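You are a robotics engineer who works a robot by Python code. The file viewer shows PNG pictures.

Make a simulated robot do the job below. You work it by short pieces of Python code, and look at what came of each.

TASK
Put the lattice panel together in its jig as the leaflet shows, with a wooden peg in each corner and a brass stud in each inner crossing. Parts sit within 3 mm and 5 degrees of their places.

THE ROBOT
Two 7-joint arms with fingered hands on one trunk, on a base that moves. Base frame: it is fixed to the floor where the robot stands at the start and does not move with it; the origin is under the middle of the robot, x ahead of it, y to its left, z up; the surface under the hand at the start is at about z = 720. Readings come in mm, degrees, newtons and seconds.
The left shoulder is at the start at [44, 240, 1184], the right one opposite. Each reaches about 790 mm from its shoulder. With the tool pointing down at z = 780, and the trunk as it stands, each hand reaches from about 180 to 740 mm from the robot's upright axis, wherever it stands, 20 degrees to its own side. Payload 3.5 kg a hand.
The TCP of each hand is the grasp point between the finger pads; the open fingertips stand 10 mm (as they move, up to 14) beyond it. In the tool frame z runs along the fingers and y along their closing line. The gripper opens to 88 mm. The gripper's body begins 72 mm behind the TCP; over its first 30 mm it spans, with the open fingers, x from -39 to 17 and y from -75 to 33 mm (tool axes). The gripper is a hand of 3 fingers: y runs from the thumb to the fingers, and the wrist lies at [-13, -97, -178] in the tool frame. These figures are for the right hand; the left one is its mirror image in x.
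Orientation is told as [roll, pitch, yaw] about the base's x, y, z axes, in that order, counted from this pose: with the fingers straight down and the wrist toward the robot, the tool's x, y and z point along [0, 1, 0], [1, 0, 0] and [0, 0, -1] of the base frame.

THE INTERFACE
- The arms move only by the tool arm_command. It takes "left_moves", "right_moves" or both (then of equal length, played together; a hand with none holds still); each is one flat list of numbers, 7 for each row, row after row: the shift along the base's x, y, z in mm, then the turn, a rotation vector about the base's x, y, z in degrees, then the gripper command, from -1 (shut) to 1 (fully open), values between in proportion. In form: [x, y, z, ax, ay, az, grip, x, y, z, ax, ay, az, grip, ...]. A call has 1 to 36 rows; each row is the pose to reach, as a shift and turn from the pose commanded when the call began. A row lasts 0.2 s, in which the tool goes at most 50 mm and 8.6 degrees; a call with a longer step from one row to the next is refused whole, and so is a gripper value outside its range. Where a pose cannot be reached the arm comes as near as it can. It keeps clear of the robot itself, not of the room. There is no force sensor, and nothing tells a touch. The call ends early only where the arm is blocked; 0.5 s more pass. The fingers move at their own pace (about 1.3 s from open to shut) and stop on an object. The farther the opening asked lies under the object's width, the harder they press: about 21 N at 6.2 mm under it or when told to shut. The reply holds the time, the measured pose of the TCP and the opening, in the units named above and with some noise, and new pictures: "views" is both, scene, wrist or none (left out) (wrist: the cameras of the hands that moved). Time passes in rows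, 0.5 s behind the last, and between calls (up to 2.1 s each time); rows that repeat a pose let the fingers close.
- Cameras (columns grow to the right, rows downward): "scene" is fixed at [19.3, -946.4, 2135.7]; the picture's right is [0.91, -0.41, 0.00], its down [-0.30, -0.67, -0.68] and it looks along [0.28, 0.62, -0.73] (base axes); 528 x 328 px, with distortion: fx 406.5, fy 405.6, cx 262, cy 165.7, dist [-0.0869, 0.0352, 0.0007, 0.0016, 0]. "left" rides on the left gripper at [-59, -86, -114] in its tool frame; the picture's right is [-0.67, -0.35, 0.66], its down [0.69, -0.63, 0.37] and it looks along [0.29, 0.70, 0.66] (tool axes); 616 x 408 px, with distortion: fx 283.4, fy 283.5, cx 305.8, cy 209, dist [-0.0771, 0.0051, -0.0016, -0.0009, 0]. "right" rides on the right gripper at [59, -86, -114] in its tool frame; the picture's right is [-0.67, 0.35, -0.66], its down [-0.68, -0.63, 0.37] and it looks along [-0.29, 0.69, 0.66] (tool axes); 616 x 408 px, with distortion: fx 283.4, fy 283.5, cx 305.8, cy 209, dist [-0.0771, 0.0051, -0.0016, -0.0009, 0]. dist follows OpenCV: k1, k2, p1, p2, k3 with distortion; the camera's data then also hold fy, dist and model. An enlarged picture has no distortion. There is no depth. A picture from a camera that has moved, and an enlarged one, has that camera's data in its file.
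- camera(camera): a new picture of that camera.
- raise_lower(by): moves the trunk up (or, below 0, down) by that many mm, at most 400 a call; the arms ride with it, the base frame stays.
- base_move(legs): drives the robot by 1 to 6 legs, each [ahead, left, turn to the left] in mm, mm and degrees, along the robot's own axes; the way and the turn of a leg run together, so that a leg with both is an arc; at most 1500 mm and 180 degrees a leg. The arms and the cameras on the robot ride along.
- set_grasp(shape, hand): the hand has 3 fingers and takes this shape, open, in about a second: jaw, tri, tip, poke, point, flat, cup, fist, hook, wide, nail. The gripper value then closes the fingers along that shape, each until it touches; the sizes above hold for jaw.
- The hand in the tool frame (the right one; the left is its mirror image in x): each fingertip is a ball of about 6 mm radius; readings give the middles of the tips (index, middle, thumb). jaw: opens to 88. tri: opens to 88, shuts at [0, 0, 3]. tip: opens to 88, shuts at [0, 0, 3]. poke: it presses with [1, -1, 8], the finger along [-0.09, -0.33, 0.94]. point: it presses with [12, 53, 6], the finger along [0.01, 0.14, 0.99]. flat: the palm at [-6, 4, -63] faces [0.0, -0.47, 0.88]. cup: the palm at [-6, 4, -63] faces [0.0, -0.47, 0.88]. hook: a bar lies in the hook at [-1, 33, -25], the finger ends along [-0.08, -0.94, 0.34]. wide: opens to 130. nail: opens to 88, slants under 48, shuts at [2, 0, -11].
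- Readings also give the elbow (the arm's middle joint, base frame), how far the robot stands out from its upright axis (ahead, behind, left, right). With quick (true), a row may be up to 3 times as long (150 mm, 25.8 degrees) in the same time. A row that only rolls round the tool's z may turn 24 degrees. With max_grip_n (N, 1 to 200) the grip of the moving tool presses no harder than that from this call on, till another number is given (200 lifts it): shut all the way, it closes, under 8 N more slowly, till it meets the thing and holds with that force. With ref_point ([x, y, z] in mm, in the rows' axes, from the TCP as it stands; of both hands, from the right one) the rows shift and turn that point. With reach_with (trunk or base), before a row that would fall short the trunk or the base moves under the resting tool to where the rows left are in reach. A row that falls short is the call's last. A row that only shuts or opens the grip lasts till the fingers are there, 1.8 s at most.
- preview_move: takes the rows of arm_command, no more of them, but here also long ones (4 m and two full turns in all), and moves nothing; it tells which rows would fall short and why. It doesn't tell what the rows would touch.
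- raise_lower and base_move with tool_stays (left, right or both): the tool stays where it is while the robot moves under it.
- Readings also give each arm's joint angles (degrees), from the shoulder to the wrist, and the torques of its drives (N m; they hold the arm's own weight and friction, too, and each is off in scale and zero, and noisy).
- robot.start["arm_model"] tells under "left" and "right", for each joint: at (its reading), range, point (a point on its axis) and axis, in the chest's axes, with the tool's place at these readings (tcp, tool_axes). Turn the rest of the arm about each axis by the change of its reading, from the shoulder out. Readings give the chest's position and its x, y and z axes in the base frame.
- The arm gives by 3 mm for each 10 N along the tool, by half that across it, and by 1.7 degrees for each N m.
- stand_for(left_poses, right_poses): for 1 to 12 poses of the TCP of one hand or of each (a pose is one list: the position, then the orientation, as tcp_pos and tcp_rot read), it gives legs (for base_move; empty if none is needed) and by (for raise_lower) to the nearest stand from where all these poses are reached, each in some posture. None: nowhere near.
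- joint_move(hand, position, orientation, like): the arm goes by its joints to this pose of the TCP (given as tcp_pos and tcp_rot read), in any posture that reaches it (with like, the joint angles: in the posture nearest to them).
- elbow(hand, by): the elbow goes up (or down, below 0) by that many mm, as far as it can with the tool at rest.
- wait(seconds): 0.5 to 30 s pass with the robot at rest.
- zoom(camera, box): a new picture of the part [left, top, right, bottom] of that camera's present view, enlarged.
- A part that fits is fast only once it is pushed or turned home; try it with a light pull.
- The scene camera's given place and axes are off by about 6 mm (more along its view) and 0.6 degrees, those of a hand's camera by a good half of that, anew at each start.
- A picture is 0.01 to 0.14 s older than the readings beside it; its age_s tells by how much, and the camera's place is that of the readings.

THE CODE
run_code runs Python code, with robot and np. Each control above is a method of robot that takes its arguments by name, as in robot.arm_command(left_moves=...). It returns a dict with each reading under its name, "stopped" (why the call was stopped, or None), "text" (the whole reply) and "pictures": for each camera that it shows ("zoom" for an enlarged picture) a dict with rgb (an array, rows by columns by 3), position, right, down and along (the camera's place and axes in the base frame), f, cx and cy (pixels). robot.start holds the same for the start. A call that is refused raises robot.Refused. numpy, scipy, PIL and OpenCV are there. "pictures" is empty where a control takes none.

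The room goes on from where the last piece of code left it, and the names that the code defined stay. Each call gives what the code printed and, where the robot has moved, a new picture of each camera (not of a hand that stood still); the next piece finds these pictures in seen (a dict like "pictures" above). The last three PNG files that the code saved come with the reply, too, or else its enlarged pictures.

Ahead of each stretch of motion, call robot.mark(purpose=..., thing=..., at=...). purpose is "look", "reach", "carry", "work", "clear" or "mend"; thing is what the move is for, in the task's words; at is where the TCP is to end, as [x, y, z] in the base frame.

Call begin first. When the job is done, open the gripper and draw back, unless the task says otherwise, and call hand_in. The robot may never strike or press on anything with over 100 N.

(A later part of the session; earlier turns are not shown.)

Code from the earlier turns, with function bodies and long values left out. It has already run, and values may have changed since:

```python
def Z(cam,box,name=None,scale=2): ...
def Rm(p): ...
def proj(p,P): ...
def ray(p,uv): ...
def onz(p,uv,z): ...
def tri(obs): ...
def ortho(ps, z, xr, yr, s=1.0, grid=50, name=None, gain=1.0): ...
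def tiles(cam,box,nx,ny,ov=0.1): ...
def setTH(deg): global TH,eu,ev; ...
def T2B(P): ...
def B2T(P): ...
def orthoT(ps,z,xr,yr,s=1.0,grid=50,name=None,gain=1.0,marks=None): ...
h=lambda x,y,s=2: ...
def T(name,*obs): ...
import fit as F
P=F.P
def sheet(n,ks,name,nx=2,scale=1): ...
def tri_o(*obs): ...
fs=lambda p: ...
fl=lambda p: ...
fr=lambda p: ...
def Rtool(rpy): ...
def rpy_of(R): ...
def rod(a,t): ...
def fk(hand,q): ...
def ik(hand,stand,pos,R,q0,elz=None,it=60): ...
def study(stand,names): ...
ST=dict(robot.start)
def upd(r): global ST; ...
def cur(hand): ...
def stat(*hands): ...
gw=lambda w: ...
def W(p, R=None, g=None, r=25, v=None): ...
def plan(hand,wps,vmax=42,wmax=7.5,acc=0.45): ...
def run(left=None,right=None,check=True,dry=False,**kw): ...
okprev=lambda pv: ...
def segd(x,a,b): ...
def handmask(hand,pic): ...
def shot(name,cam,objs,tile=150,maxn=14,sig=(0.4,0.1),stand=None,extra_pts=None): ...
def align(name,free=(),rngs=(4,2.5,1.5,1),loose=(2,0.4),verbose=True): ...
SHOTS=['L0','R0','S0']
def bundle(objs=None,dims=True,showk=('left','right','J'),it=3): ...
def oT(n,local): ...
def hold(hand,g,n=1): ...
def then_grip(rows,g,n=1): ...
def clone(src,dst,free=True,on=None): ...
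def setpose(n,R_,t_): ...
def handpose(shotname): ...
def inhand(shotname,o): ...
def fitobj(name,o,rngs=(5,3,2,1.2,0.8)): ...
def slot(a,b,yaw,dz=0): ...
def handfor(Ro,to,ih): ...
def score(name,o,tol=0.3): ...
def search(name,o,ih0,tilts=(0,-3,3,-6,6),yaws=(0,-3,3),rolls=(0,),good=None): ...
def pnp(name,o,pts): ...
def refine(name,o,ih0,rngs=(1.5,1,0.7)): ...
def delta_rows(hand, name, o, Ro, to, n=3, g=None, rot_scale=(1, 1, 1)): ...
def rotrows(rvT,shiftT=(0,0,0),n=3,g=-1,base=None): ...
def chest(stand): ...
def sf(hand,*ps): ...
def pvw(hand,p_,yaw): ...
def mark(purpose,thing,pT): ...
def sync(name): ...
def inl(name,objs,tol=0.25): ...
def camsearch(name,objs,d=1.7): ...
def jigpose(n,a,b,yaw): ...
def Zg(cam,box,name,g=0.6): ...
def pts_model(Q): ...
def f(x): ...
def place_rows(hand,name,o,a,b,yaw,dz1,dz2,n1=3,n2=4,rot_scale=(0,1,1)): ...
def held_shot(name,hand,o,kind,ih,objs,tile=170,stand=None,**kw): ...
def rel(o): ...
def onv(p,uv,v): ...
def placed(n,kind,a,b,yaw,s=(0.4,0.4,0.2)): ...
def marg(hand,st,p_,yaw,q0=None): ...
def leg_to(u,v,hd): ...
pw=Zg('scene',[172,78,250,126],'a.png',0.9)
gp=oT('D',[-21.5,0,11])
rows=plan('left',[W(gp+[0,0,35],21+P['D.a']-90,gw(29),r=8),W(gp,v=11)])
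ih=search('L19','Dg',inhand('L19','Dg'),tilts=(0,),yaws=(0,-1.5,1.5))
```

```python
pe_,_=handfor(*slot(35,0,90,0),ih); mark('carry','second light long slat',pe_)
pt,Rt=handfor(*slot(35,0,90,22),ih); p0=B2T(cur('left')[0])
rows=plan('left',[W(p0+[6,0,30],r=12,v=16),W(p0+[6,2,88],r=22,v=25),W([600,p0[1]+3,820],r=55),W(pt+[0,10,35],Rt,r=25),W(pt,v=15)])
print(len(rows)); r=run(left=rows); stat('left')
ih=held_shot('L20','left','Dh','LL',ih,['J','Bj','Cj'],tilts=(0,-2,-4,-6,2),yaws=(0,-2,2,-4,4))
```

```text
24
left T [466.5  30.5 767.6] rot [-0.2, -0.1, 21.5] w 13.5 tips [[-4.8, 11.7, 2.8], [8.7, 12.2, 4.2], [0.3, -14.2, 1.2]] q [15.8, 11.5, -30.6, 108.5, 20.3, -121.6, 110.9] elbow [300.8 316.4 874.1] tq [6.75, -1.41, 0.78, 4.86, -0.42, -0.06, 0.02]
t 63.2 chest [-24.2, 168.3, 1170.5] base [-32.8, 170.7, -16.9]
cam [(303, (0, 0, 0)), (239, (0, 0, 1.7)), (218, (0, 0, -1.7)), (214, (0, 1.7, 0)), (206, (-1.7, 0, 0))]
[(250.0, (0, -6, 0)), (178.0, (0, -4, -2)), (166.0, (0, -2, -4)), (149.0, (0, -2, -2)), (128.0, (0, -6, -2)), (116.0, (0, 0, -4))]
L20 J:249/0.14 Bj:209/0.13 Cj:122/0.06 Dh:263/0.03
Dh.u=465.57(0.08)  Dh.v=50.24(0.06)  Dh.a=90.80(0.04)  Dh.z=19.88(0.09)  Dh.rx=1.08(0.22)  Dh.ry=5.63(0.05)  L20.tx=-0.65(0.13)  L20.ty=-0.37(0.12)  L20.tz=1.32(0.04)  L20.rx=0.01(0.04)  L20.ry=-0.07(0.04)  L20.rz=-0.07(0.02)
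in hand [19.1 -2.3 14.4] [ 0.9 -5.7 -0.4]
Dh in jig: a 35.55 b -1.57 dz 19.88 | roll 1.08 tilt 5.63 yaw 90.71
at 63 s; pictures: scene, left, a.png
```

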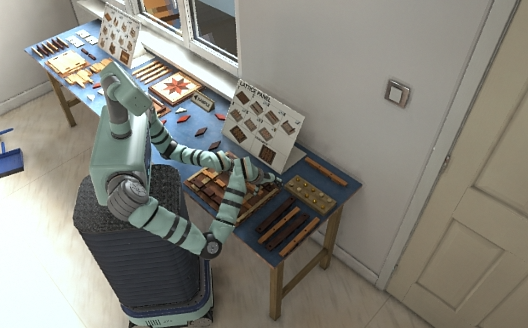

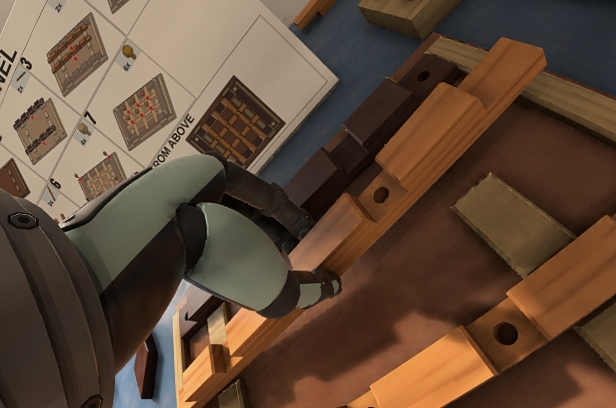

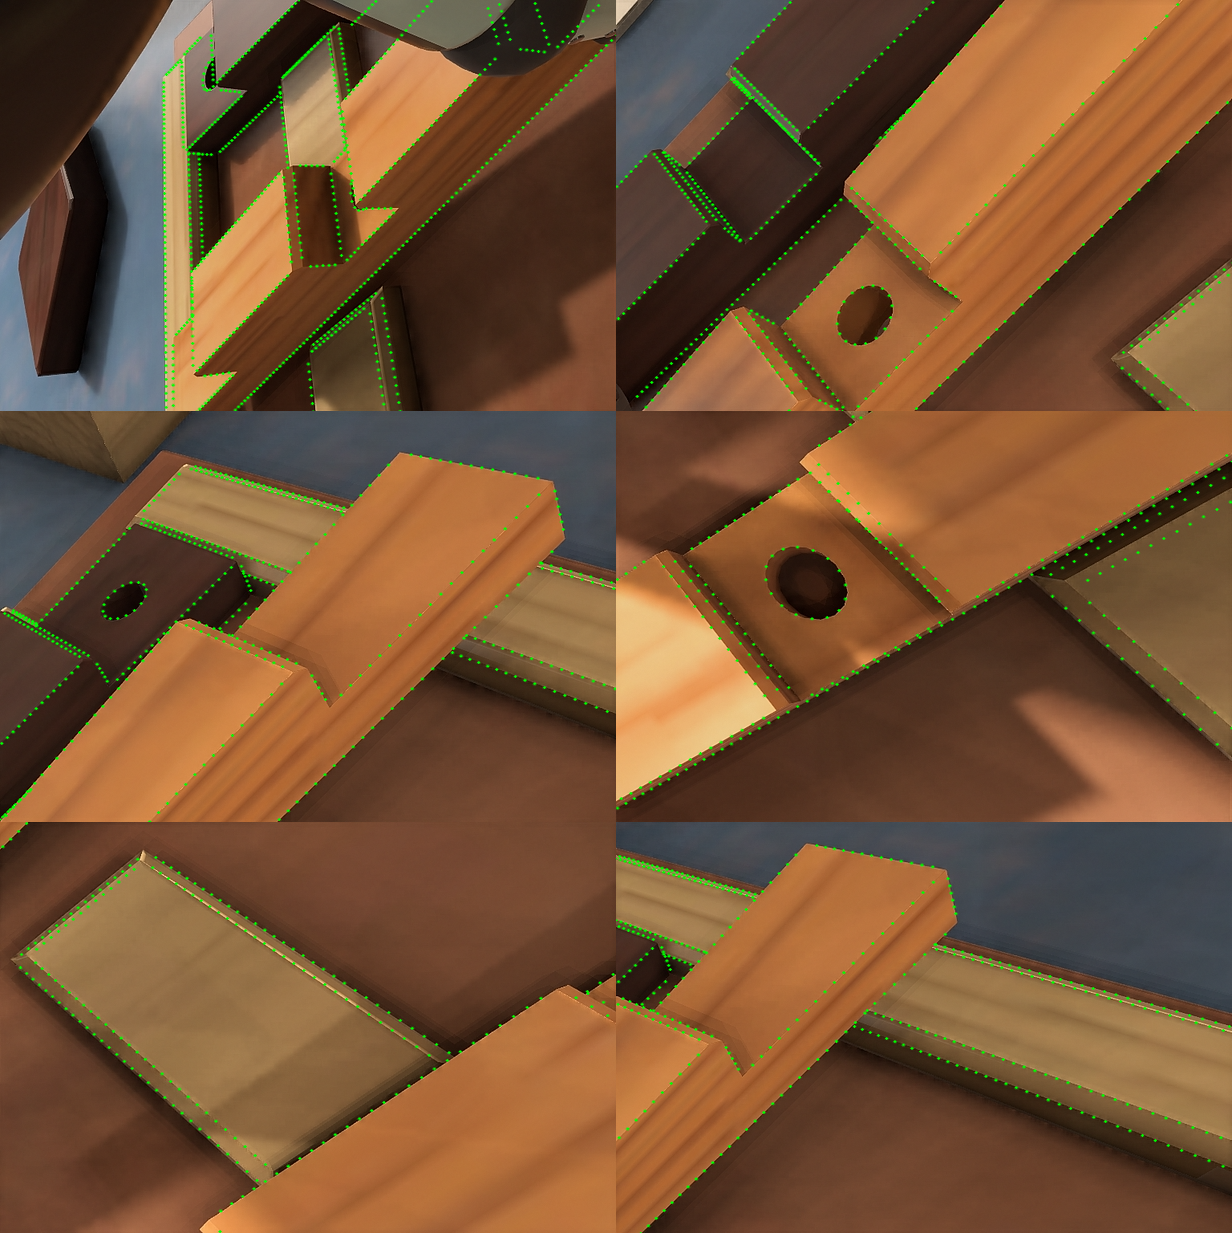

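```python
rows=place_rows('left','L20','Dh',35,0,90,10.5,-1.6,n1=3,n2=4,rot_scale=(0,0.9,1)); print(rows[-1])
r=run(left=rows); stat('left')
ih=held_shot('L21','left','Dh2','LL',ih,['J','Bj','Cj'],tilts=(0,2,-2),yaws=(0,-2,2))
```

```text
[ -0.9   0.  -23.2   4.7   1.8  -0.8  -1. ]
left T [466.   29.2 745.6] rot [4.5, -0.6, 20.8] w 13.9 tips [[-4.8, 11.7, 2.8], [8.5, 12.0, 2.6], [-0.3, -15.9, 2.0]] q [17.2, 10.5, -32.3, 102.8, 18.4, -121.5, 110.4] elbow [302.9 306.8 878.3] tq [4.27, -1.32, -0.39, 2.45, 0.89, 0.54, -0.09]
t 64.9 chest [-26.2, 169.1, 1170.5] base [-32.8, 170.7, -16.9]
cam [(330, (0, 0, 0)), (267, (1.7, 0, 0)), (257, (0, 0, 1.7)), (228, (-1.7, 0, 0)), (222, (0, -1.7, 0))]
[(240.0, (0, 0, 0)), (240.0, (0, 2, 0)), (231.0, (0, 2, -2)), (177.0, (0, -2, 2)), (174.0, (0, -2, 0)), (119.0, (0, 0, -2))]
L21 J:291/0.13 Bj:209/0.14 Cj:110/0.07 Dh2:250/0.03
Dh2.u=465.14(0.09)  Dh2.v=50.72(0.05)  Dh2.a=89.99(0.04)  Dh2.z=2.76(0.09)  Dh2.rx=0.33(0.23)  Dh2.ry=1.28(0.05)  L21.tx=-1.58(0.11)  L21.ty=-0.10(0.10)  L21.tz=-0.05(0.04)  L21.rx=-0.06(0.03)  L21.ry=-0.03(0.03)  L21.rz=0.08(0.02)
in hand [19.5 -1.6 12.7] [-0.3 -0.4  0. ]
Dh2 in jig: a 35.12 b -1.10 dz 2.76 | roll 0.33 tilt 1.28 yaw 89.91
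at 65 s; pictures: scene, left, a.png
```

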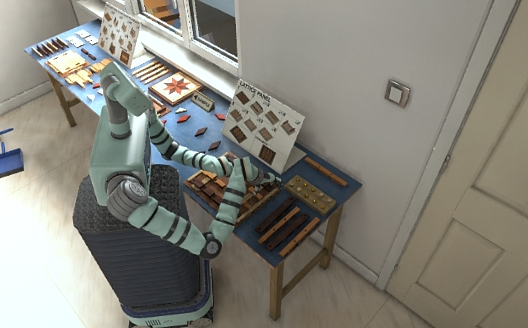

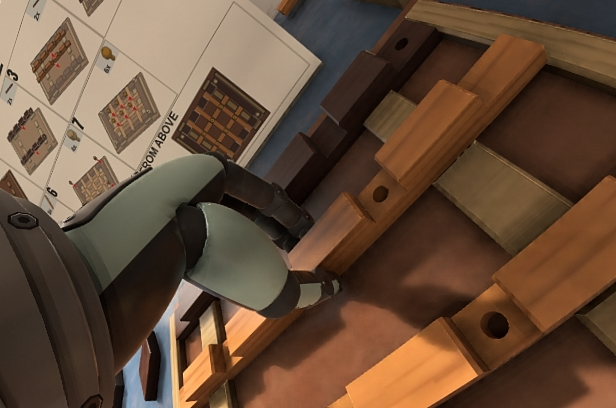

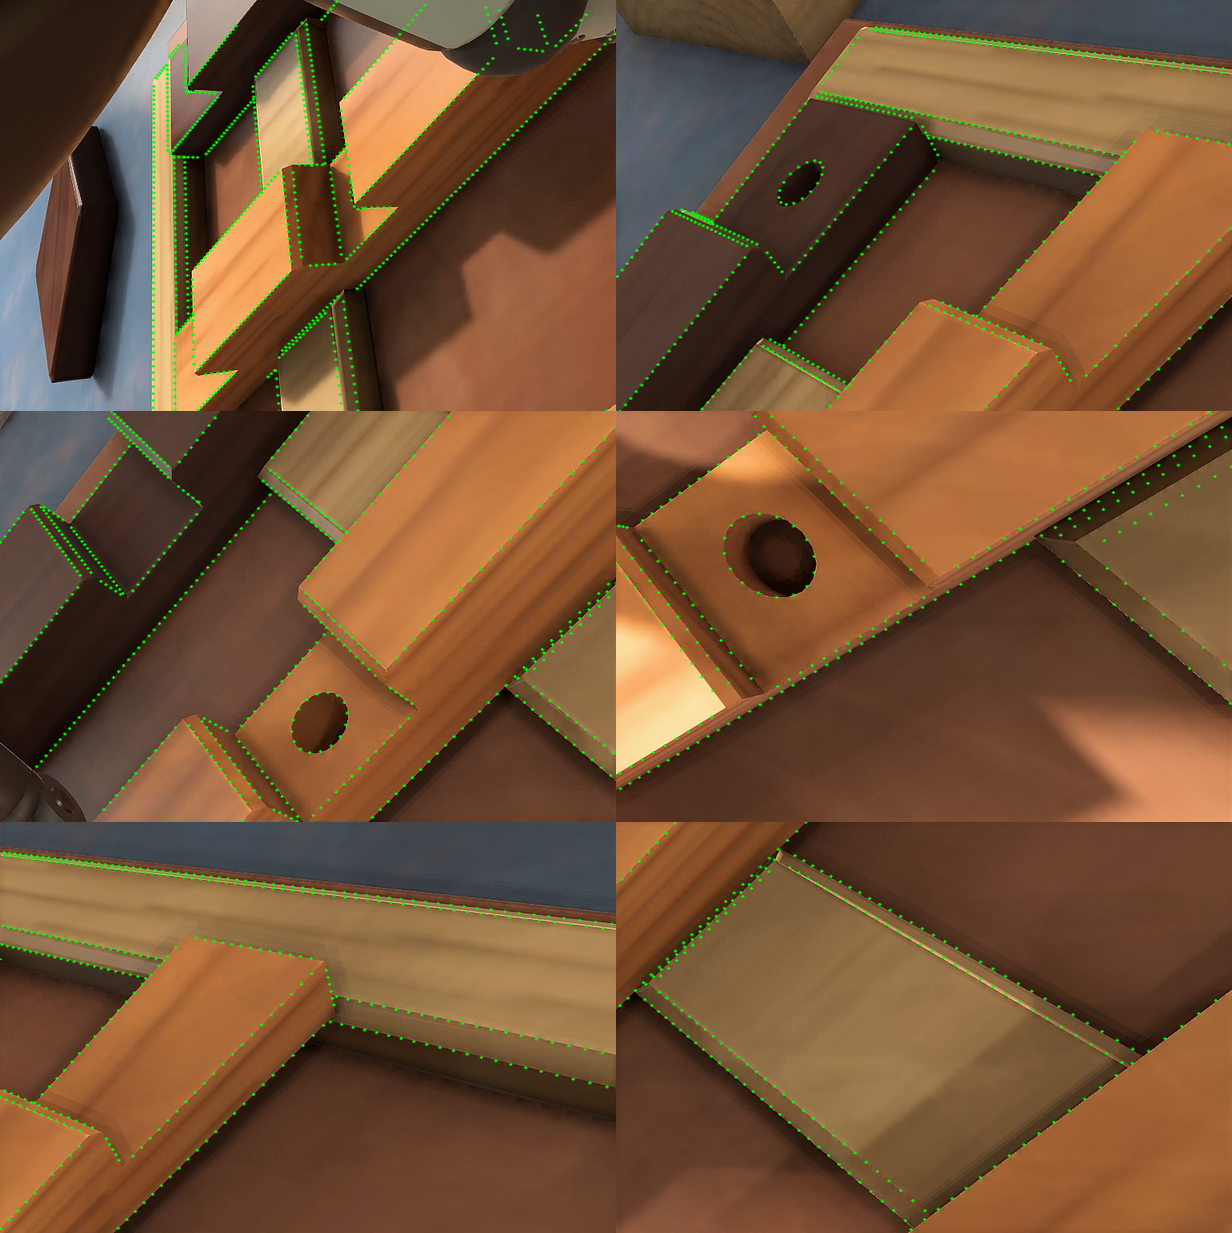

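```python
r=run(left=rotrows([0,0,0],[0,2.2,-1.0],n=3)); stat('left')
ih=held_shot('L22','left','Dh3','LL',ih,['J','Bj','Cj'],tilts=(0,2,-2),yaws=(0,-2,2))
```

```text
left T [467.   31.4 743.3] rot [4.5, -0.5, 20.8] w 13.9 tips [[-4.8, 11.7, 2.8], [8.5, 12.0, 2.6], [-0.3, -15.9, 2.0]] q [16.8, 11.0, -32.5, 102.9, 18.3, -120.9, 110.4] elbow [303.1 309.7 876.9] tq [4.55, -1.07, 0.84, 4.03, -0.01, -0.19, -0.08]
t 65.9 chest [-24.5, 168.7, 1170.6] base [-32.8, 170.7, -16.9]
cam [(315, (0, 0, 0)), (294, (0, 0, 1.7)), (248, (1.7, 0, 0)), (226, (-1.7, 0, 0)), (219, (0, -1.7, 0))]
[(241.0, (0, 0, 0)), (241.0, (0, 2, 0)), (241.0, (0, 2, -2)), (240.0, (0, 0, 2)), (163.0, (0, -2, 2)), (108.0, (0, 2, 2))]
L22 J:302/0.14 Bj:200/0.14 Cj:107/0.05 Dh3:198/0.04
Dh3.u=465.09(0.11)  Dh3.v=52.68(0.05)  Dh3.a=90.09(0.04)  Dh3.z=-0.42(0.09)  Dh3.rx=0.29(0.26)  Dh3.ry=-0.02(0.05)  L22.tx=-0.69(0.11)  L22.ty=0.18(0.09)  L22.tz=0.16(0.04)  L22.rx=-0.06(0.03)  L22.ry=0.00(0.03)  L22.rz=-0.00(0.02)
in hand [19.6 -2.1 12.6] [-0.1  1.4 -0.1]
Dh3 in jig: a 35.08 b 0.86 dz -0.42 | roll 0.29 tilt -0.02 yaw 90.01
at 66 s; pictures: scene, left, a.png
```

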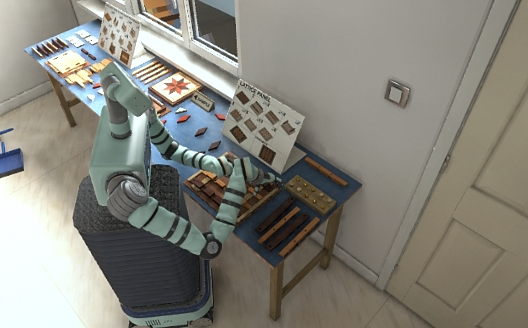

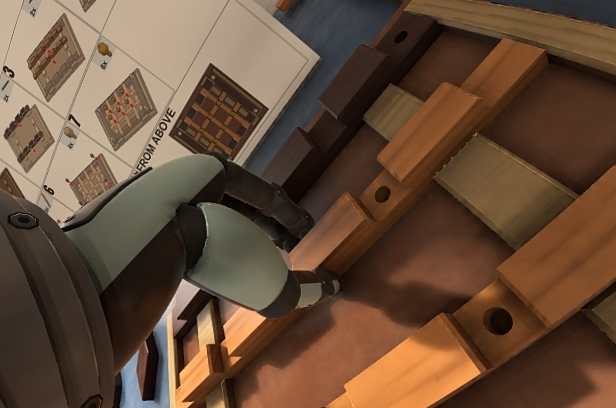

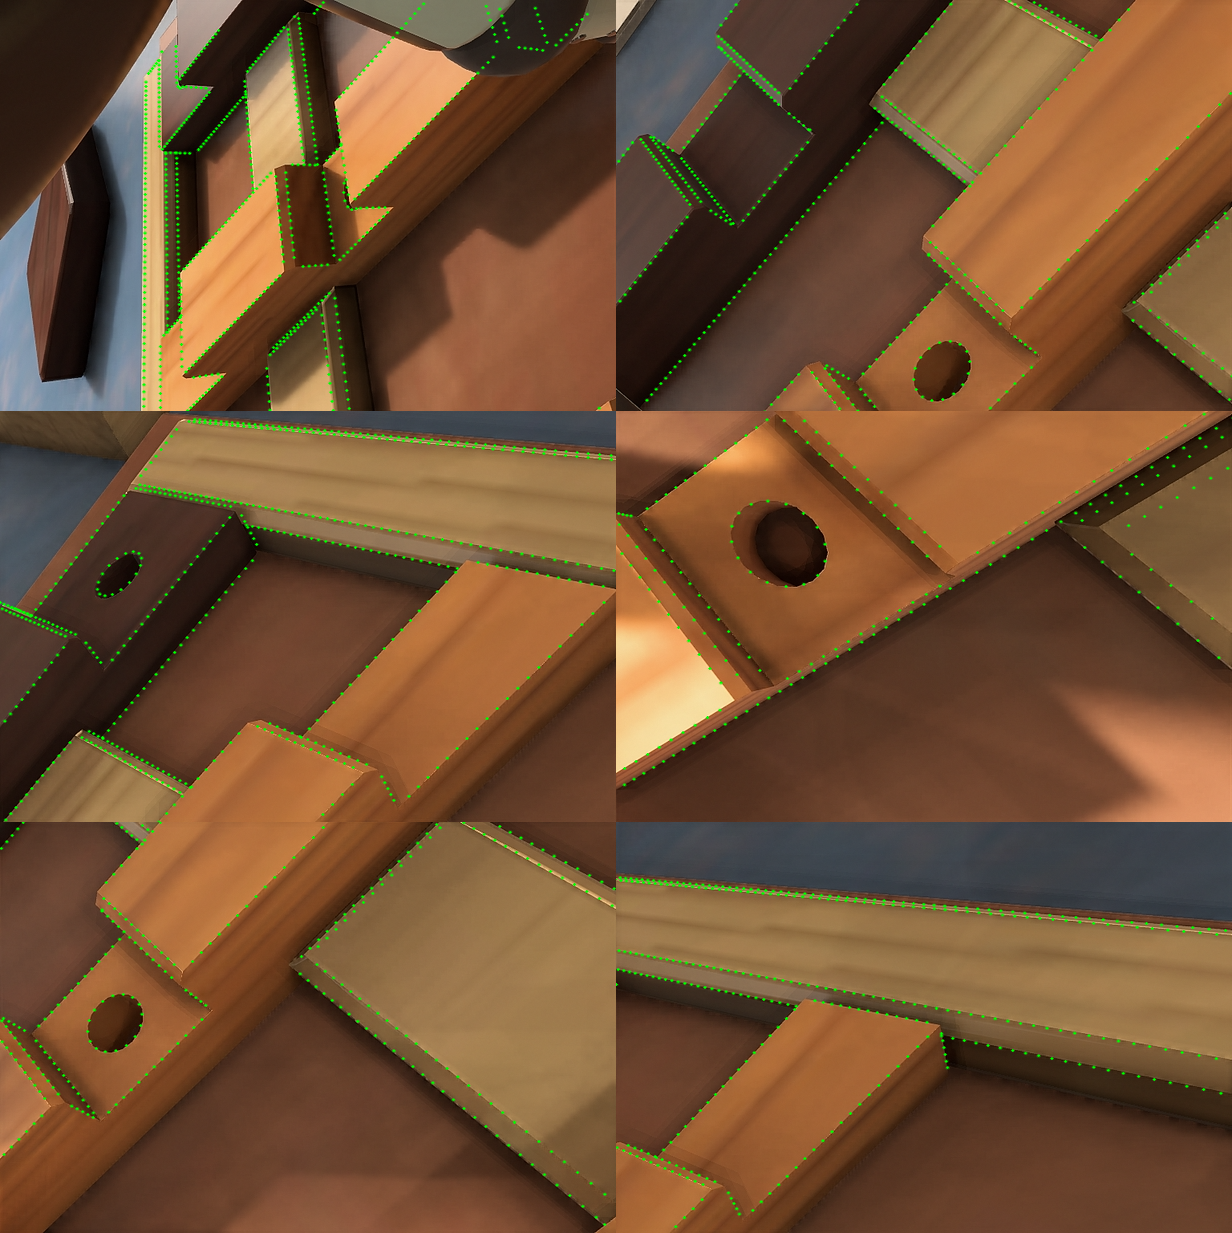

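```python
placed('Dj','LL',35,0.5,90)
p0=B2T(cur('left')[0]); mark('clear','second light long slat',[430,90,860])
run(left=hold('left',gw(30)),check=False)
mark('reach','first dark short rail',[451,-207,735])
rl=plan('left',[W(p0+[0,0,50],r=25,v=25),W([440,90,850],15)])
rr=plan('right',[W([440,-207,860],66,gw(44))])
r=run(left=rl,right=rr); stat()
lg=leg_to(28,-60,36); print(lg)
shot('R2','right',['J','K','E','G','F','Bj','Dj','I'],tile=200)
r=upd(robot.base_move(legs=[lg],tool_stays='right')); print(r['text'][-200:]); stat(); print(B2T(ST['robot x, y, heading'][:2]+[0]))
```

```text
left T [440.5  90.5 850.1] rot [0.6, 0.2, 15.0] w 27.6 tips [[-5.5, 20.4, 3.8], [9.3, 20.7, 4.1], [0.2, -22.0, 3.4]] q [7.4, 8.2, -23.3, 133.0, 28.2, -139.0, 99.6] elbow [260.9 333.9 866.5] tq [4.64, -0.56, 0.37, 4.41, -0.23, -0.05, -0.01]
right T [ 440.2 -207.2  862.8] rot [-0.1, -0.3, 65.9] w 43.2 tips [[5.1, 27.2, 2.8], [-8.6, 27.5, 3.5], [0.1, -27.1, 3.0]] q [56.5, 22.4, -32.3, 69.0, 97.9, -89.8, -21.9] elbow [  95.9 -251.5 1010.9] tq [13.73, 2.92, 4.0, 2.58, 0.53, 0.29, 0.01]
t 70.9 chest [-24.6, 168.8, 1170.6] base [-32.8, 170.7, -16.9]
[1.4, -248.0, 73.9]
-30.9, 47.6]
stands out: [415.0, 259.0, 336.0, 567.0]
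chest position: [27.3, -25.6, 1170.6]
chest axes: [[0.6739, 0.7298, -0.1152], [-0.7346, 0.6785, 0.0011], [0.079, 0.0839, 0.9933]]
cut short: leg 1
left T [262.  299.5 848.2] rot [0.5, 0.2, 79.5] w 27.6 tips [[-5.5, 20.4, 3.8], [9.3, 20.7, 4.1], [0.2, -22.0, 3.4]] q [7.7, 8.2, -23.1, 132.5, 28.3, -138.7, 99.5] elbow [-36.4 244.  871. ] tq [4.77, -1.06, 0.41, 4.37, -0.24, -0.05, -0.02]
right T [ 438.  -210.7  862.2] rot [-0.2, 0.0, 65.6] w 43.2 tips [[5.1, 27.2, 2.8], [-8.6, 27.5, 3.5], [0.1, -27.1, 3.0]] q [-24.3, 55.4, 12.6, 137.9, 70.9, -71.2, 28.0] elbow [ 182.3 -496.  1022.1] tq [0.26, 6.9, 4.62, 2.3, 0.2, 0.41, 0.01]
t 80.3 chest [27.3, -25.6, 1170.6] base [22.2, -30.9, 47.6]
[  9.7 -36.8   0. ]
at 80 s; pictures: scene, right, left, 398_zoom.png, 399_zoom.png, 400_zoom.png
```

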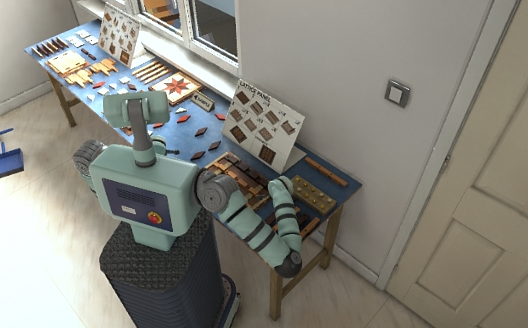

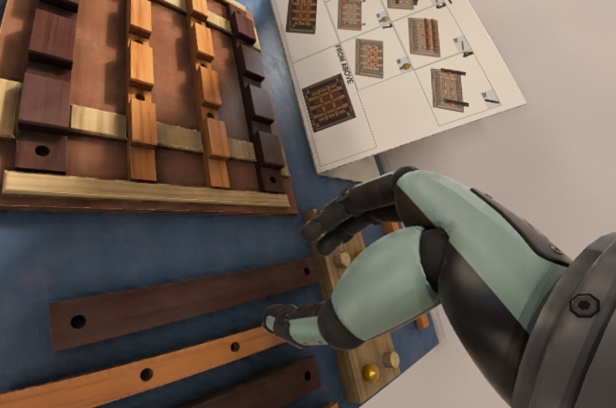

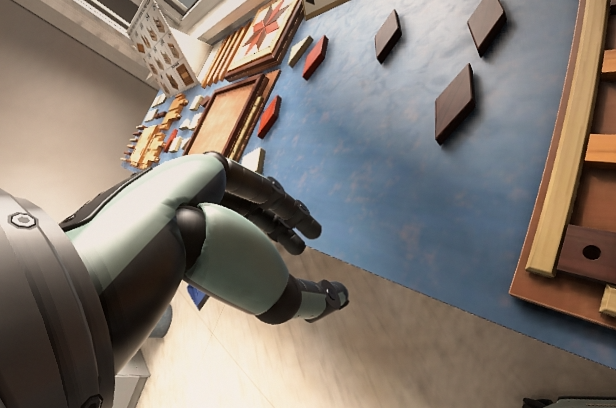

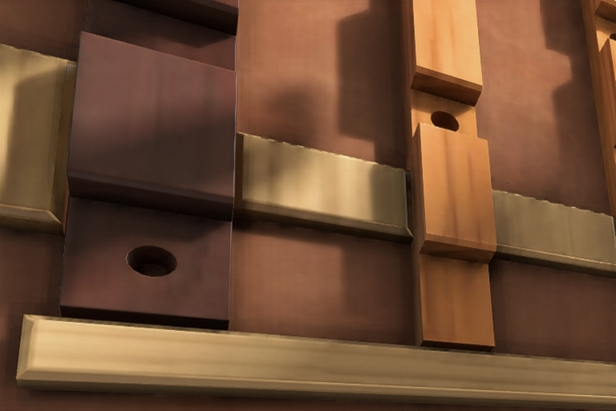

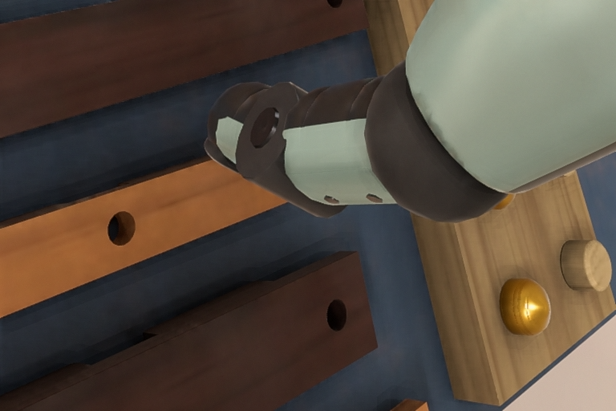

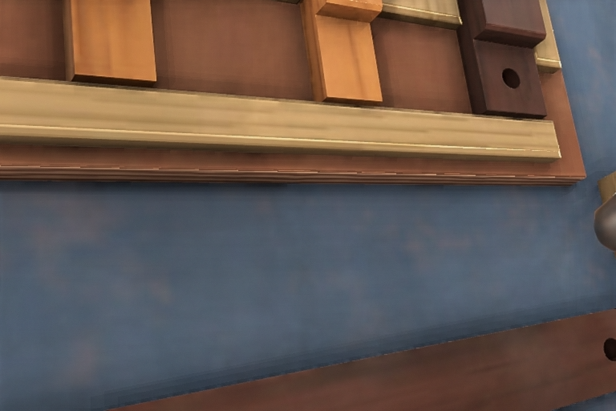

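```python
print([l for l in r['text'].split('\n') if 'short' in l or 'stop' in l], r['stopped'])
shot('R3','right',['J','K','E','G','F','Aj','Bj','Cj','Dj'],tile=200)
F.SH['R2']['objs']+=['Aj','Cj']
for n in ('R2','R3'):
    align(n,rngs=(5,3,2,1.2)); camsearch(n,F.SH[n]['objs'],d=1.2); F.show({},F.keys(n)); SHOTS.append(n)
for n in ('L15','L17','L20'):
    if n not in SHOTS: SHOTS.append(n)
for it_ in range(2):
    for n in SHOTS: F.measure(n,0.9)
    sd=bundle(showk=())
sd=bundle(showk=('left','right','J','Aj','Bj','Cj','Dj','E','F','G','Hh','K','R2','R3','dims'))
sheet('R3',range(6),'a.png')
```

```text
['cut short: leg 1'] None
R2 J:607/0.31 K:71/0.07 E:117/0.08 G:182/0.10 F:112/0.11 Bj:375/0.13 Dj:288/0.51 I:23/0.07 Aj:132/0.30 Cj:258/0.51
cam [(856, (-1.2, 0, 0)), (828, (0, 0, 0)), (788, (0, 0, -1.2)), (752, (0, 0, 1.2)), (720, (1.2, 0, 0))]
R2.tx=-1.87(0.00)  R2.ty=-1.45(0.00)  R2.tz=0.62(0.00)  R2.rx=0.10(0.00)  R2.ry=-0.04(0.00)  R2.rz=0.00(0.00)
R3 J:623/0.30 K:71/0.08 E:119/0.08 G:170/0.09 F:122/0.10 Aj:191/0.20 Bj:375/0.13 Cj:271/0.54 Dj:306/0.49
cam [(900, (-1.2, 0, 0)), (844, (0, 0, 0)), (810, (0, 0, -1.2)), (764, (0, 0, 1.2)), (762, (1.2, 0, 0))]
R3.tx=-1.69(0.00)  R3.ty=-0.56(0.00)  R3.tz=-1.06(0.00)  R3.rx=0.18(0.00)  R3.ry=0.07(0.00)  R3.rz=0.08(0.00)
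left.tx=-0.75(0.90)  left.ty=-0.13(0.58)  left.tz=-0.21(0.92)  left.rx=0.00(0.06)  left.ry=0.16(0.05)  left.rz=-0.16(0.05)
right.tx=-3.64(0.96)  right.ty=-7.09(0.62)  right.tz=-0.63(0.96)  right.rx=-0.38(0.08)  right.ry=-0.11(0.08)  right.rz=-0.22(0.08)
J.u=430.67(0.32)  J.v=51.81(0.33)  J.a=0.09(0.05)
Aj.u=-104.96(0.08)  Aj.v=0.33(0.05)  Aj.a=90.28(0.03)
Bj.u=104.64(0.06)  Bj.v=-0.18(0.03)  Bj.a=89.81(0.02)
Cj.u=-35.15(0.04)  Cj.v=-0.25(0.05)  Cj.a=90.19(0.02)
Dj.u=35.22(0.05)  Dj.v=-0.45(0.06)  Dj.a=90.01(0.02)
E.u=453.16(0.42)  E.v=-203.87(0.37)  E.a=2.80(0.05)
F.u=421.84(0.49)  F.v=-298.46(0.41)  F.a=-0.76(0.05)
G.u=421.17(0.46)  G.v=-252.18(0.39)  G.a=0.13(0.05)
Hh.u=437.91(0.53)  Hh.v=-350.98(0.42)  Hh.a=1.58(0.06)
K.u=635.93(0.45)  K.v=-237.67(0.36)  K.a=0.04(0.05)
R2.tx=-0.68(0.34)  R2.ty=-0.72(0.37)  R2.tz=0.91(0.33)  R2.rx=0.01(0.07)  R2.ry=-0.06(0.08)  R2.rz=-0.02(0.07)
R3.tx=-0.41(0.35)  R3.ty=0.20(0.37)  R3.tz=-0.71(0.33)  R3.rx=0.09(0.07)  R3.ry=0.03(0.08)  R3.rz=0.07(0.07)
z0=721.21(1.32)  p=70.00(0.04)  wD=29.84(0.02)  wL=19.96(0.02)  H=19.77(0.02)  ncl=0.34(0.01)  nc=1.43(0.02)  rh=4.31(0.02)  jb=102.82(0.06)  jw=12.99(0.01)  jf=16.56(0.02)  jl=25.03(0.04)  jL=125.43(0.09)  Ka=44.99(0.05)  Kb=114.87(0.08)  Kh=21.86(0.07)  jb2=104.86(0.06)
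at 80 s; pictures: a.png
```

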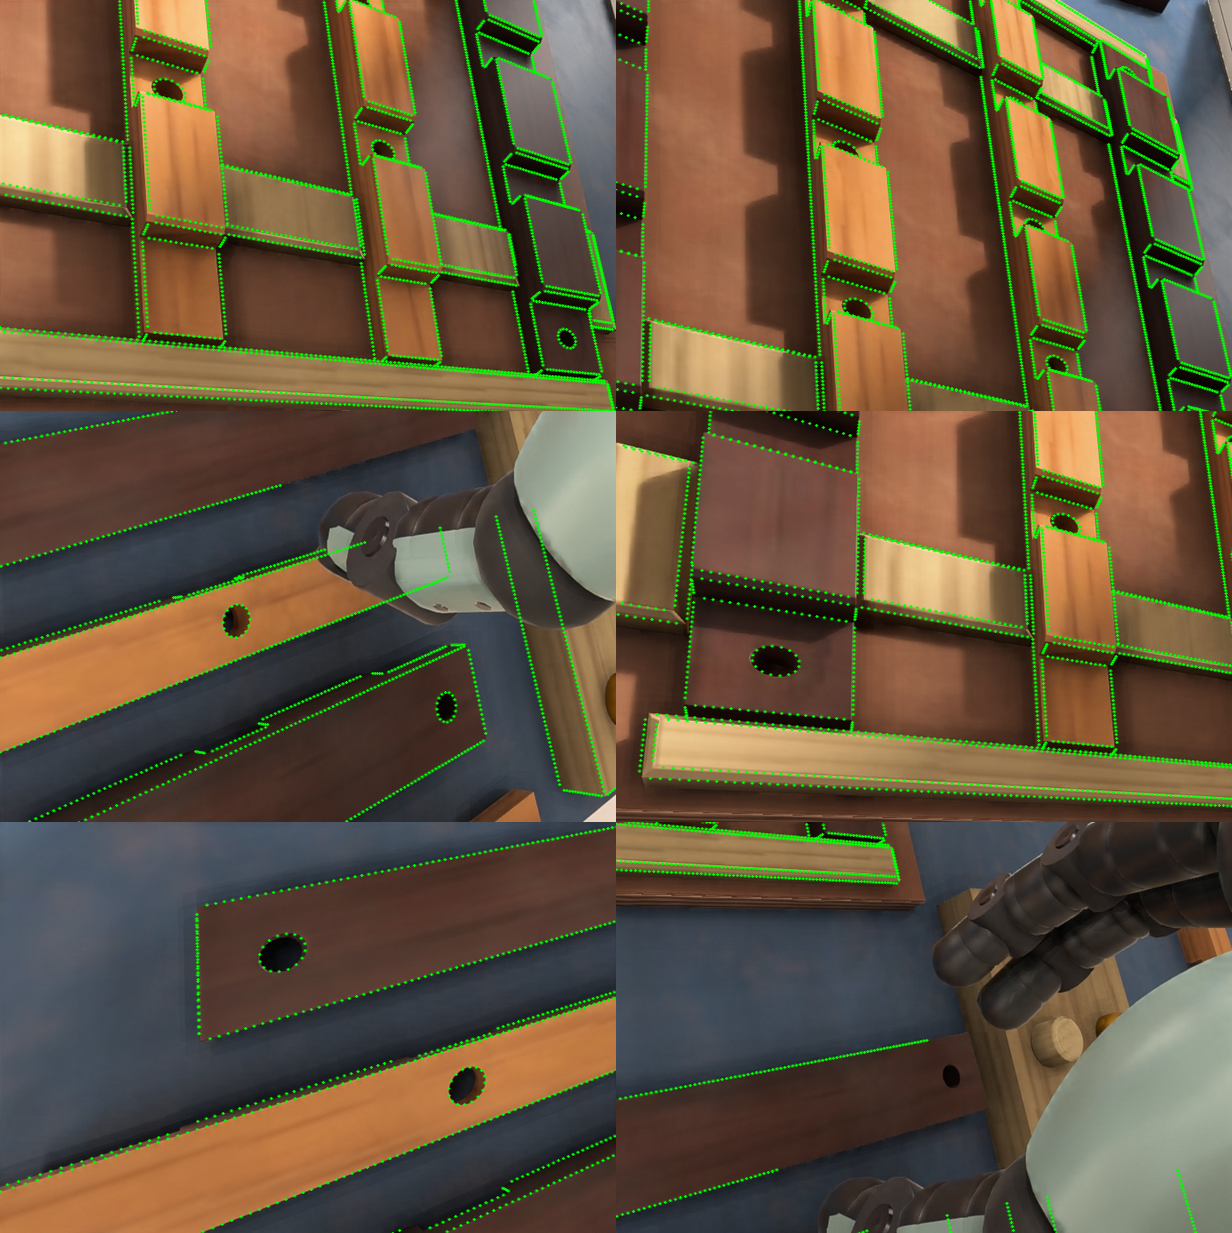

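```python
sync('R3'); gp=oT('E',[0,0,0]); mark('reach','first dark short rail',gp+[0,0,17.5])
r=run(right=plan('right',[W(gp+[0,0,48],111+P['E.a'],gw(40))])); stat('right')
shot('R4','right',['J','E','G','F','Aj','Bj','Cj','Dj','K'],tile=200); align('R4'); camsearch('R4',F.SH['R4']['objs'],d=1.2); SHOTS.append('R4')
sd=bundle(showk=('right','J','E','R4')); print(P['z0']); sheet('R4',range(4),'a.png')
```

```text
right T [ 454.2 -203.2  770.2] rot [0.0, 0.1, 113.7] w 40.2 tips [[5.2, 25.8, 3.2], [-9.6, 25.9, 3.4], [0.2, -27.4, 2.7]] q [-8.1, 58.7, -5.7, 108.7, 105.9, -70.1, -41.7] elbow [ 248.1 -472.7 1011.4] tq [2.77, 8.59, 4.52, 2.49, 0.43, 0.25, 0.04]
t 83.1 chest [27.5, -25.3, 1170.7] base [22.2, -30.8, 47.6]
R4 J:536/0.45 E:199/0.06 G:163/0.05 F:15/0.13 Aj:320/0.10 Bj:88/0.11 Cj:169/0.31 Dj:229/0.07 K:59/0.05
cam [(933, (0, 0, 1.2)), (917, (0, 0, 0)), (854, (0, 0, -1.2)), (772, (-1.2, 0, 0)), (716, (1.2, 0, 0))]
right.tx=-3.47(0.93)  right.ty=-7.41(0.59)  right.tz=-0.33(0.93)  right.rx=-0.38(0.07)  right.ry=-0.12(0.07)  right.rz=-0.26(0.07)
J.u=430.97(0.27)  J.v=51.77(0.28)  J.a=0.12(0.04)
E.u=453.60(0.34)  E.v=-203.87(0.31)  E.a=2.83(0.05)
R4.tx=-0.11(0.36)  R4.ty=-0.82(0.40)  R4.tz=0.02(0.36)  R4.rx=-0.07(0.07)  R4.ry=0.01(0.07)  R4.rz=-0.06(0.07)
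721.1930186663374
at 83 s; pictures: scene, right, a.png
```

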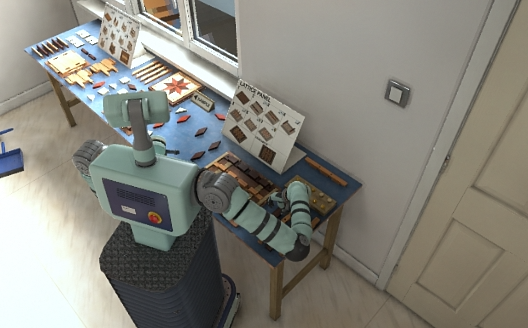

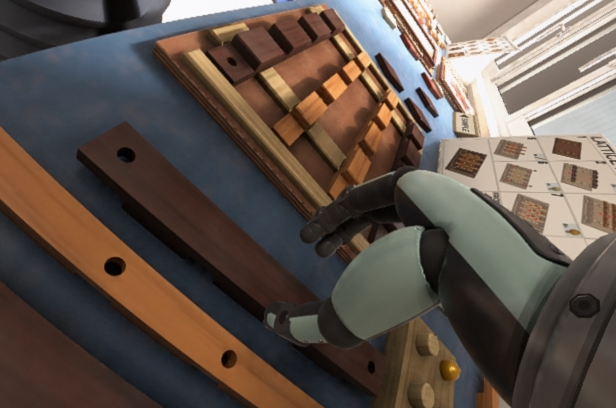

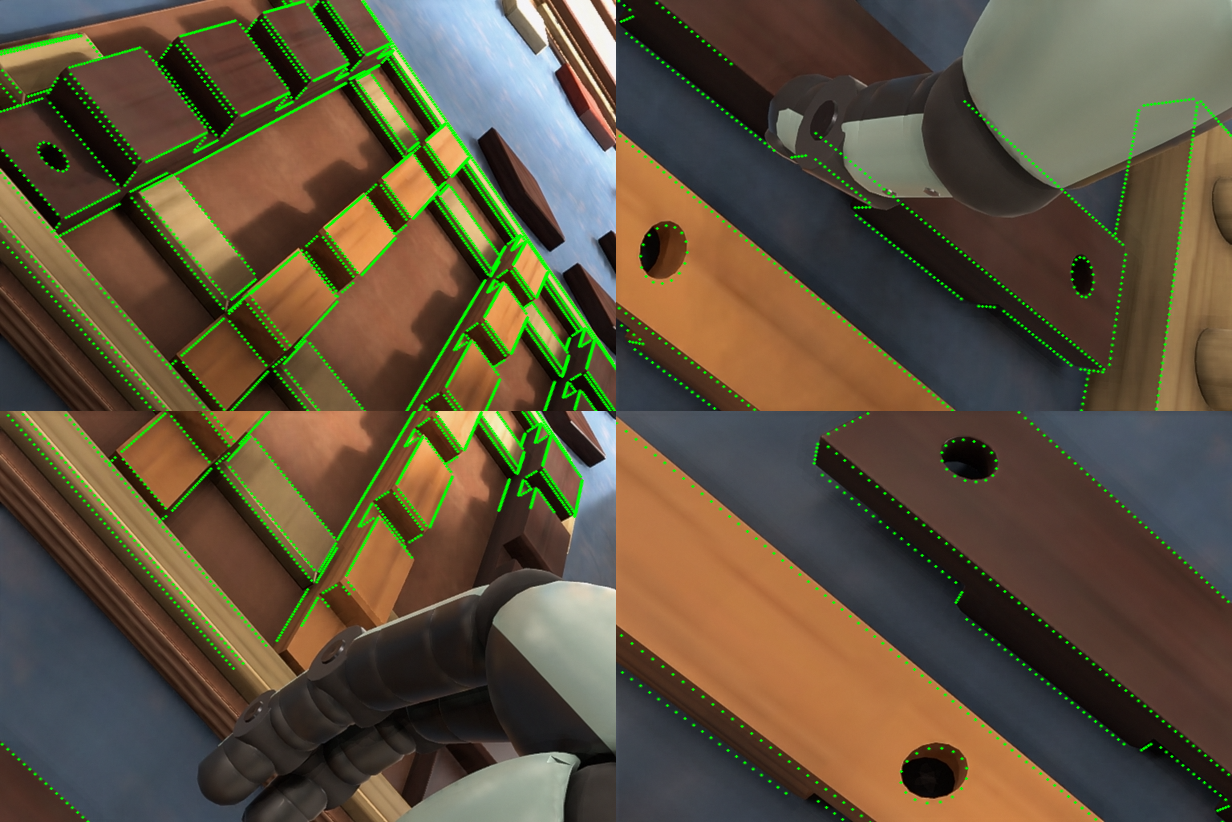

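```python
F.overlay('R4',3,'a.png'); F.overlay('R4',2,'b.png')
for rng in (2,1.5,1):
    F.measure('R4',rng); sd=F.solve(['R4'],F.keys('E','G'),k=2,it=3,verbose=True)
F.show(sd,F.keys('E','G')); F.overlay('R4',3,'c.png');
```

```text
R4 J:538/0.53 E:210/0.06 G:159/0.04 F:13/0.86 Aj:330/0.14 Bj:88/0.08 Cj:181/0.55 Dj:233/0.23 K:59/0.16
R4 J:538/0.51 E:203/0.06 G:161/0.04 F:13/0.86 Aj:326/0.14 Bj:87/0.08 Cj:179/0.53 Dj:230/0.23 K:59/0.16
R4 J:527/0.43 E:200/0.06 G:163/0.04 F:14/0.86 Aj:320/0.14 Bj:87/0.08 Cj:155/0.34 Dj:227/0.23 K:58/0.16
E.u=453.23(0.07)  E.v=-203.44(0.03)  E.a=2.81(0.02)  G.u=421.13(0.09)  G.v=-251.68(0.03)  G.a=0.09(0.03)
at 83 s; pictures: a.png, b.png, c.png
```

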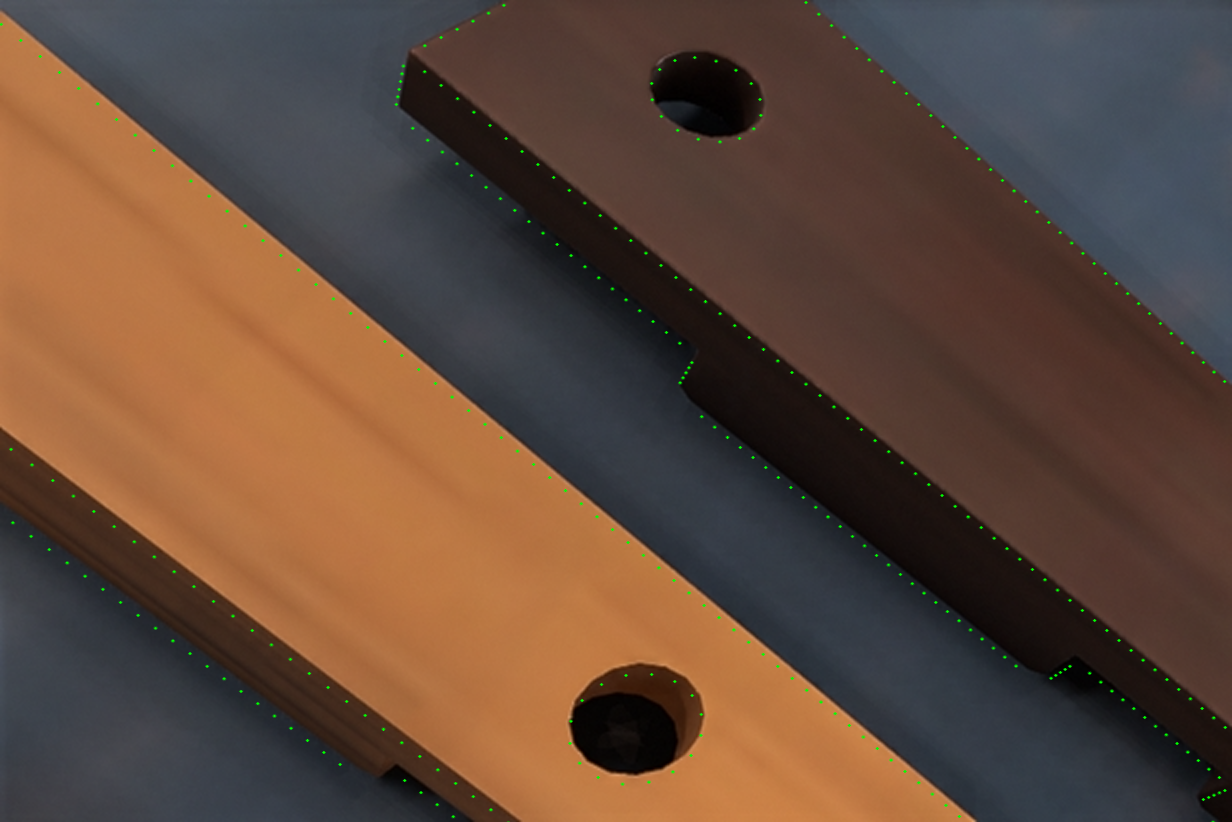

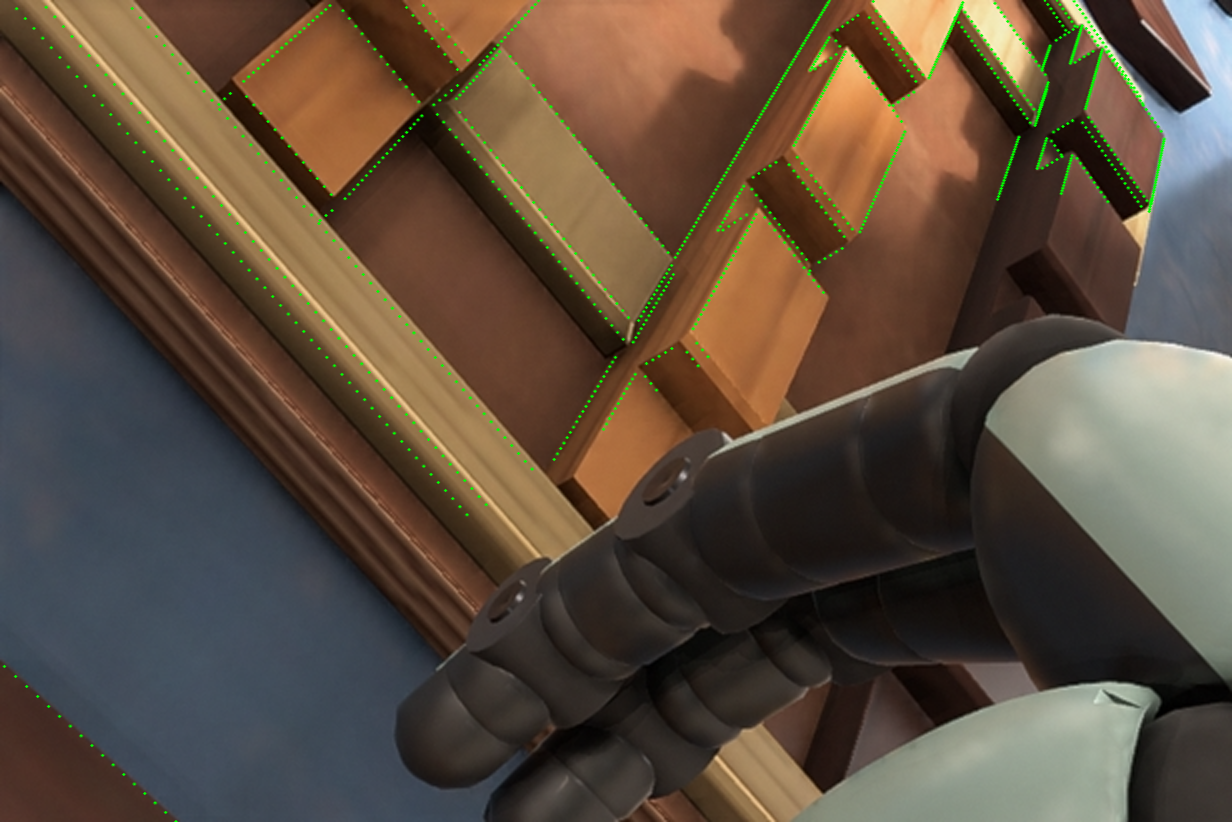

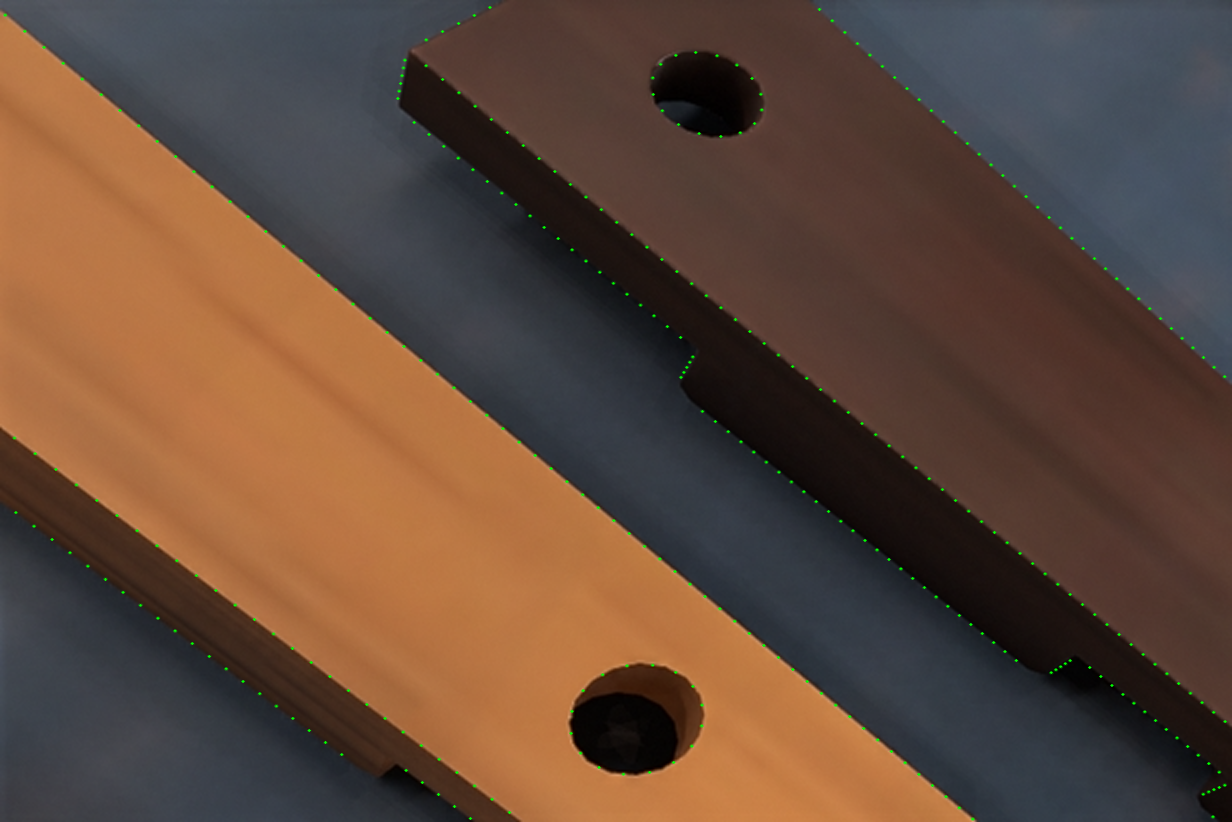

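```python
save=dict(P)
for n in ('R4','R3'):
    keep=F.SH[n]['objs']
    for grp in (['Aj','Bj','Cj','Dj'],['J'],['E','G','K']):
        P.update(save); old={k:F.PR[k] for k in F.keys(n)}
        for k in F.keys(n): F.PR[k]=(0,3 if '.t' in k else 0.3)
        camsearch(n,grp,d=1.5); F.PR.update(old); C,R_=F.campose(P,n); F.measure(n,0.8)
        print(n,grp,B2T(C).round(2).tolist(),[round(P[k],2) for k in F.keys(n)[3:]],{o:round(inl(n,[o])/len(F.SH[n]['obs'][o]['idx']),2) for o in grp if o in F.SH[n]['obs']})
        if n=='R4' and grp[0]=='Aj': F.overlay('R4',2,'a.png'); F.overlay('R4',0,'b.png')
P.update(save)
```

```text
cam [(460, (0, 0, 0)), (460, (0, 1.5, 0)), (459, (0, -1.5, 0)), (349, (1.5, 0, 0)), (348, (1.5, -1.5, 0))]
R4 ['Aj', 'Bj', 'Cj', 'Dj'] [392.73, -289.22, 884.82] [np.float64(0.05), np.float64(-0.08), np.float64(-0.02)] {'Aj': 0.83, 'Bj': 0.81, 'Cj': 0.47, 'Dj': 0.82}
cam [(216, (0, 0, -1.5)), (206, (0, -1.5, 0)), (190, (1.5, -1.5, 0)), (175, (-1.5, -1.5, 0)), (173, (0, 0, 0))]
R4 ['J'] [392.36, -289.95, 884.93] [np.float64(-0.05), np.float64(-0.07), np.float64(-0.06)] {'J': 0.56}
cam [(300, (0, 0, 0)), (299, (1.5, 0, 0)), (299, (-1.5, 0, 0)), (299, (0, 0, 1.5)), (299, (0, 0, -1.5))]
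R4 ['E', 'G', 'K'] [391.76, -288.6, 884.77] [np.float64(-0.06), np.float64(-0.01), np.float64(-0.04)] {'E': 0.86, 'G': 0.95, 'K': 0.63}
cam [(580, (0, 0, 0)), (565, (0, 0, 1.5)), (517, (0, 1.5, 0)), (508, (0, 0, -1.5)), (380, (0, -1.5, 0))]
R3 ['Aj', 'Bj', 'Cj', 'Dj'] [333.39, -221.56, 976.9] [np.float64(0.12), np.float64(0.01), np.float64(0.11)] {'Aj': 0.63, 'Bj': 0.76, 'Cj': 0.35, 'Dj': 0.81}
cam [(257, (0, 0, -1.5)), (239, (-1.5, 0, 0)), (230, (1.5, 0, 0)), (229, (0, 0, 0)), (174, (0, 1.5, 0))]
R3 ['J'] [334.45, -221.94, 977.71] [np.float64(0.04), np.float64(-0.23), np.float64(0.13)] {'J': 0.54}
cam [(255, (0, 0, 1.5)), (244, (0, 0, 0)), (244, (-1.5, 0, 0)), (241, (0, 0, -1.5)), (164, (1.5, 0, 0))]
R3 ['E', 'G', 'K'] [331.87, -221.1, 976.51] [np.float64(0.12), np.float64(0.23), np.float64(0.06)] {'E': 0.89, 'G': 0.81, 'K': 0.82}
at 83 s; pictures: a.png, b.png
```

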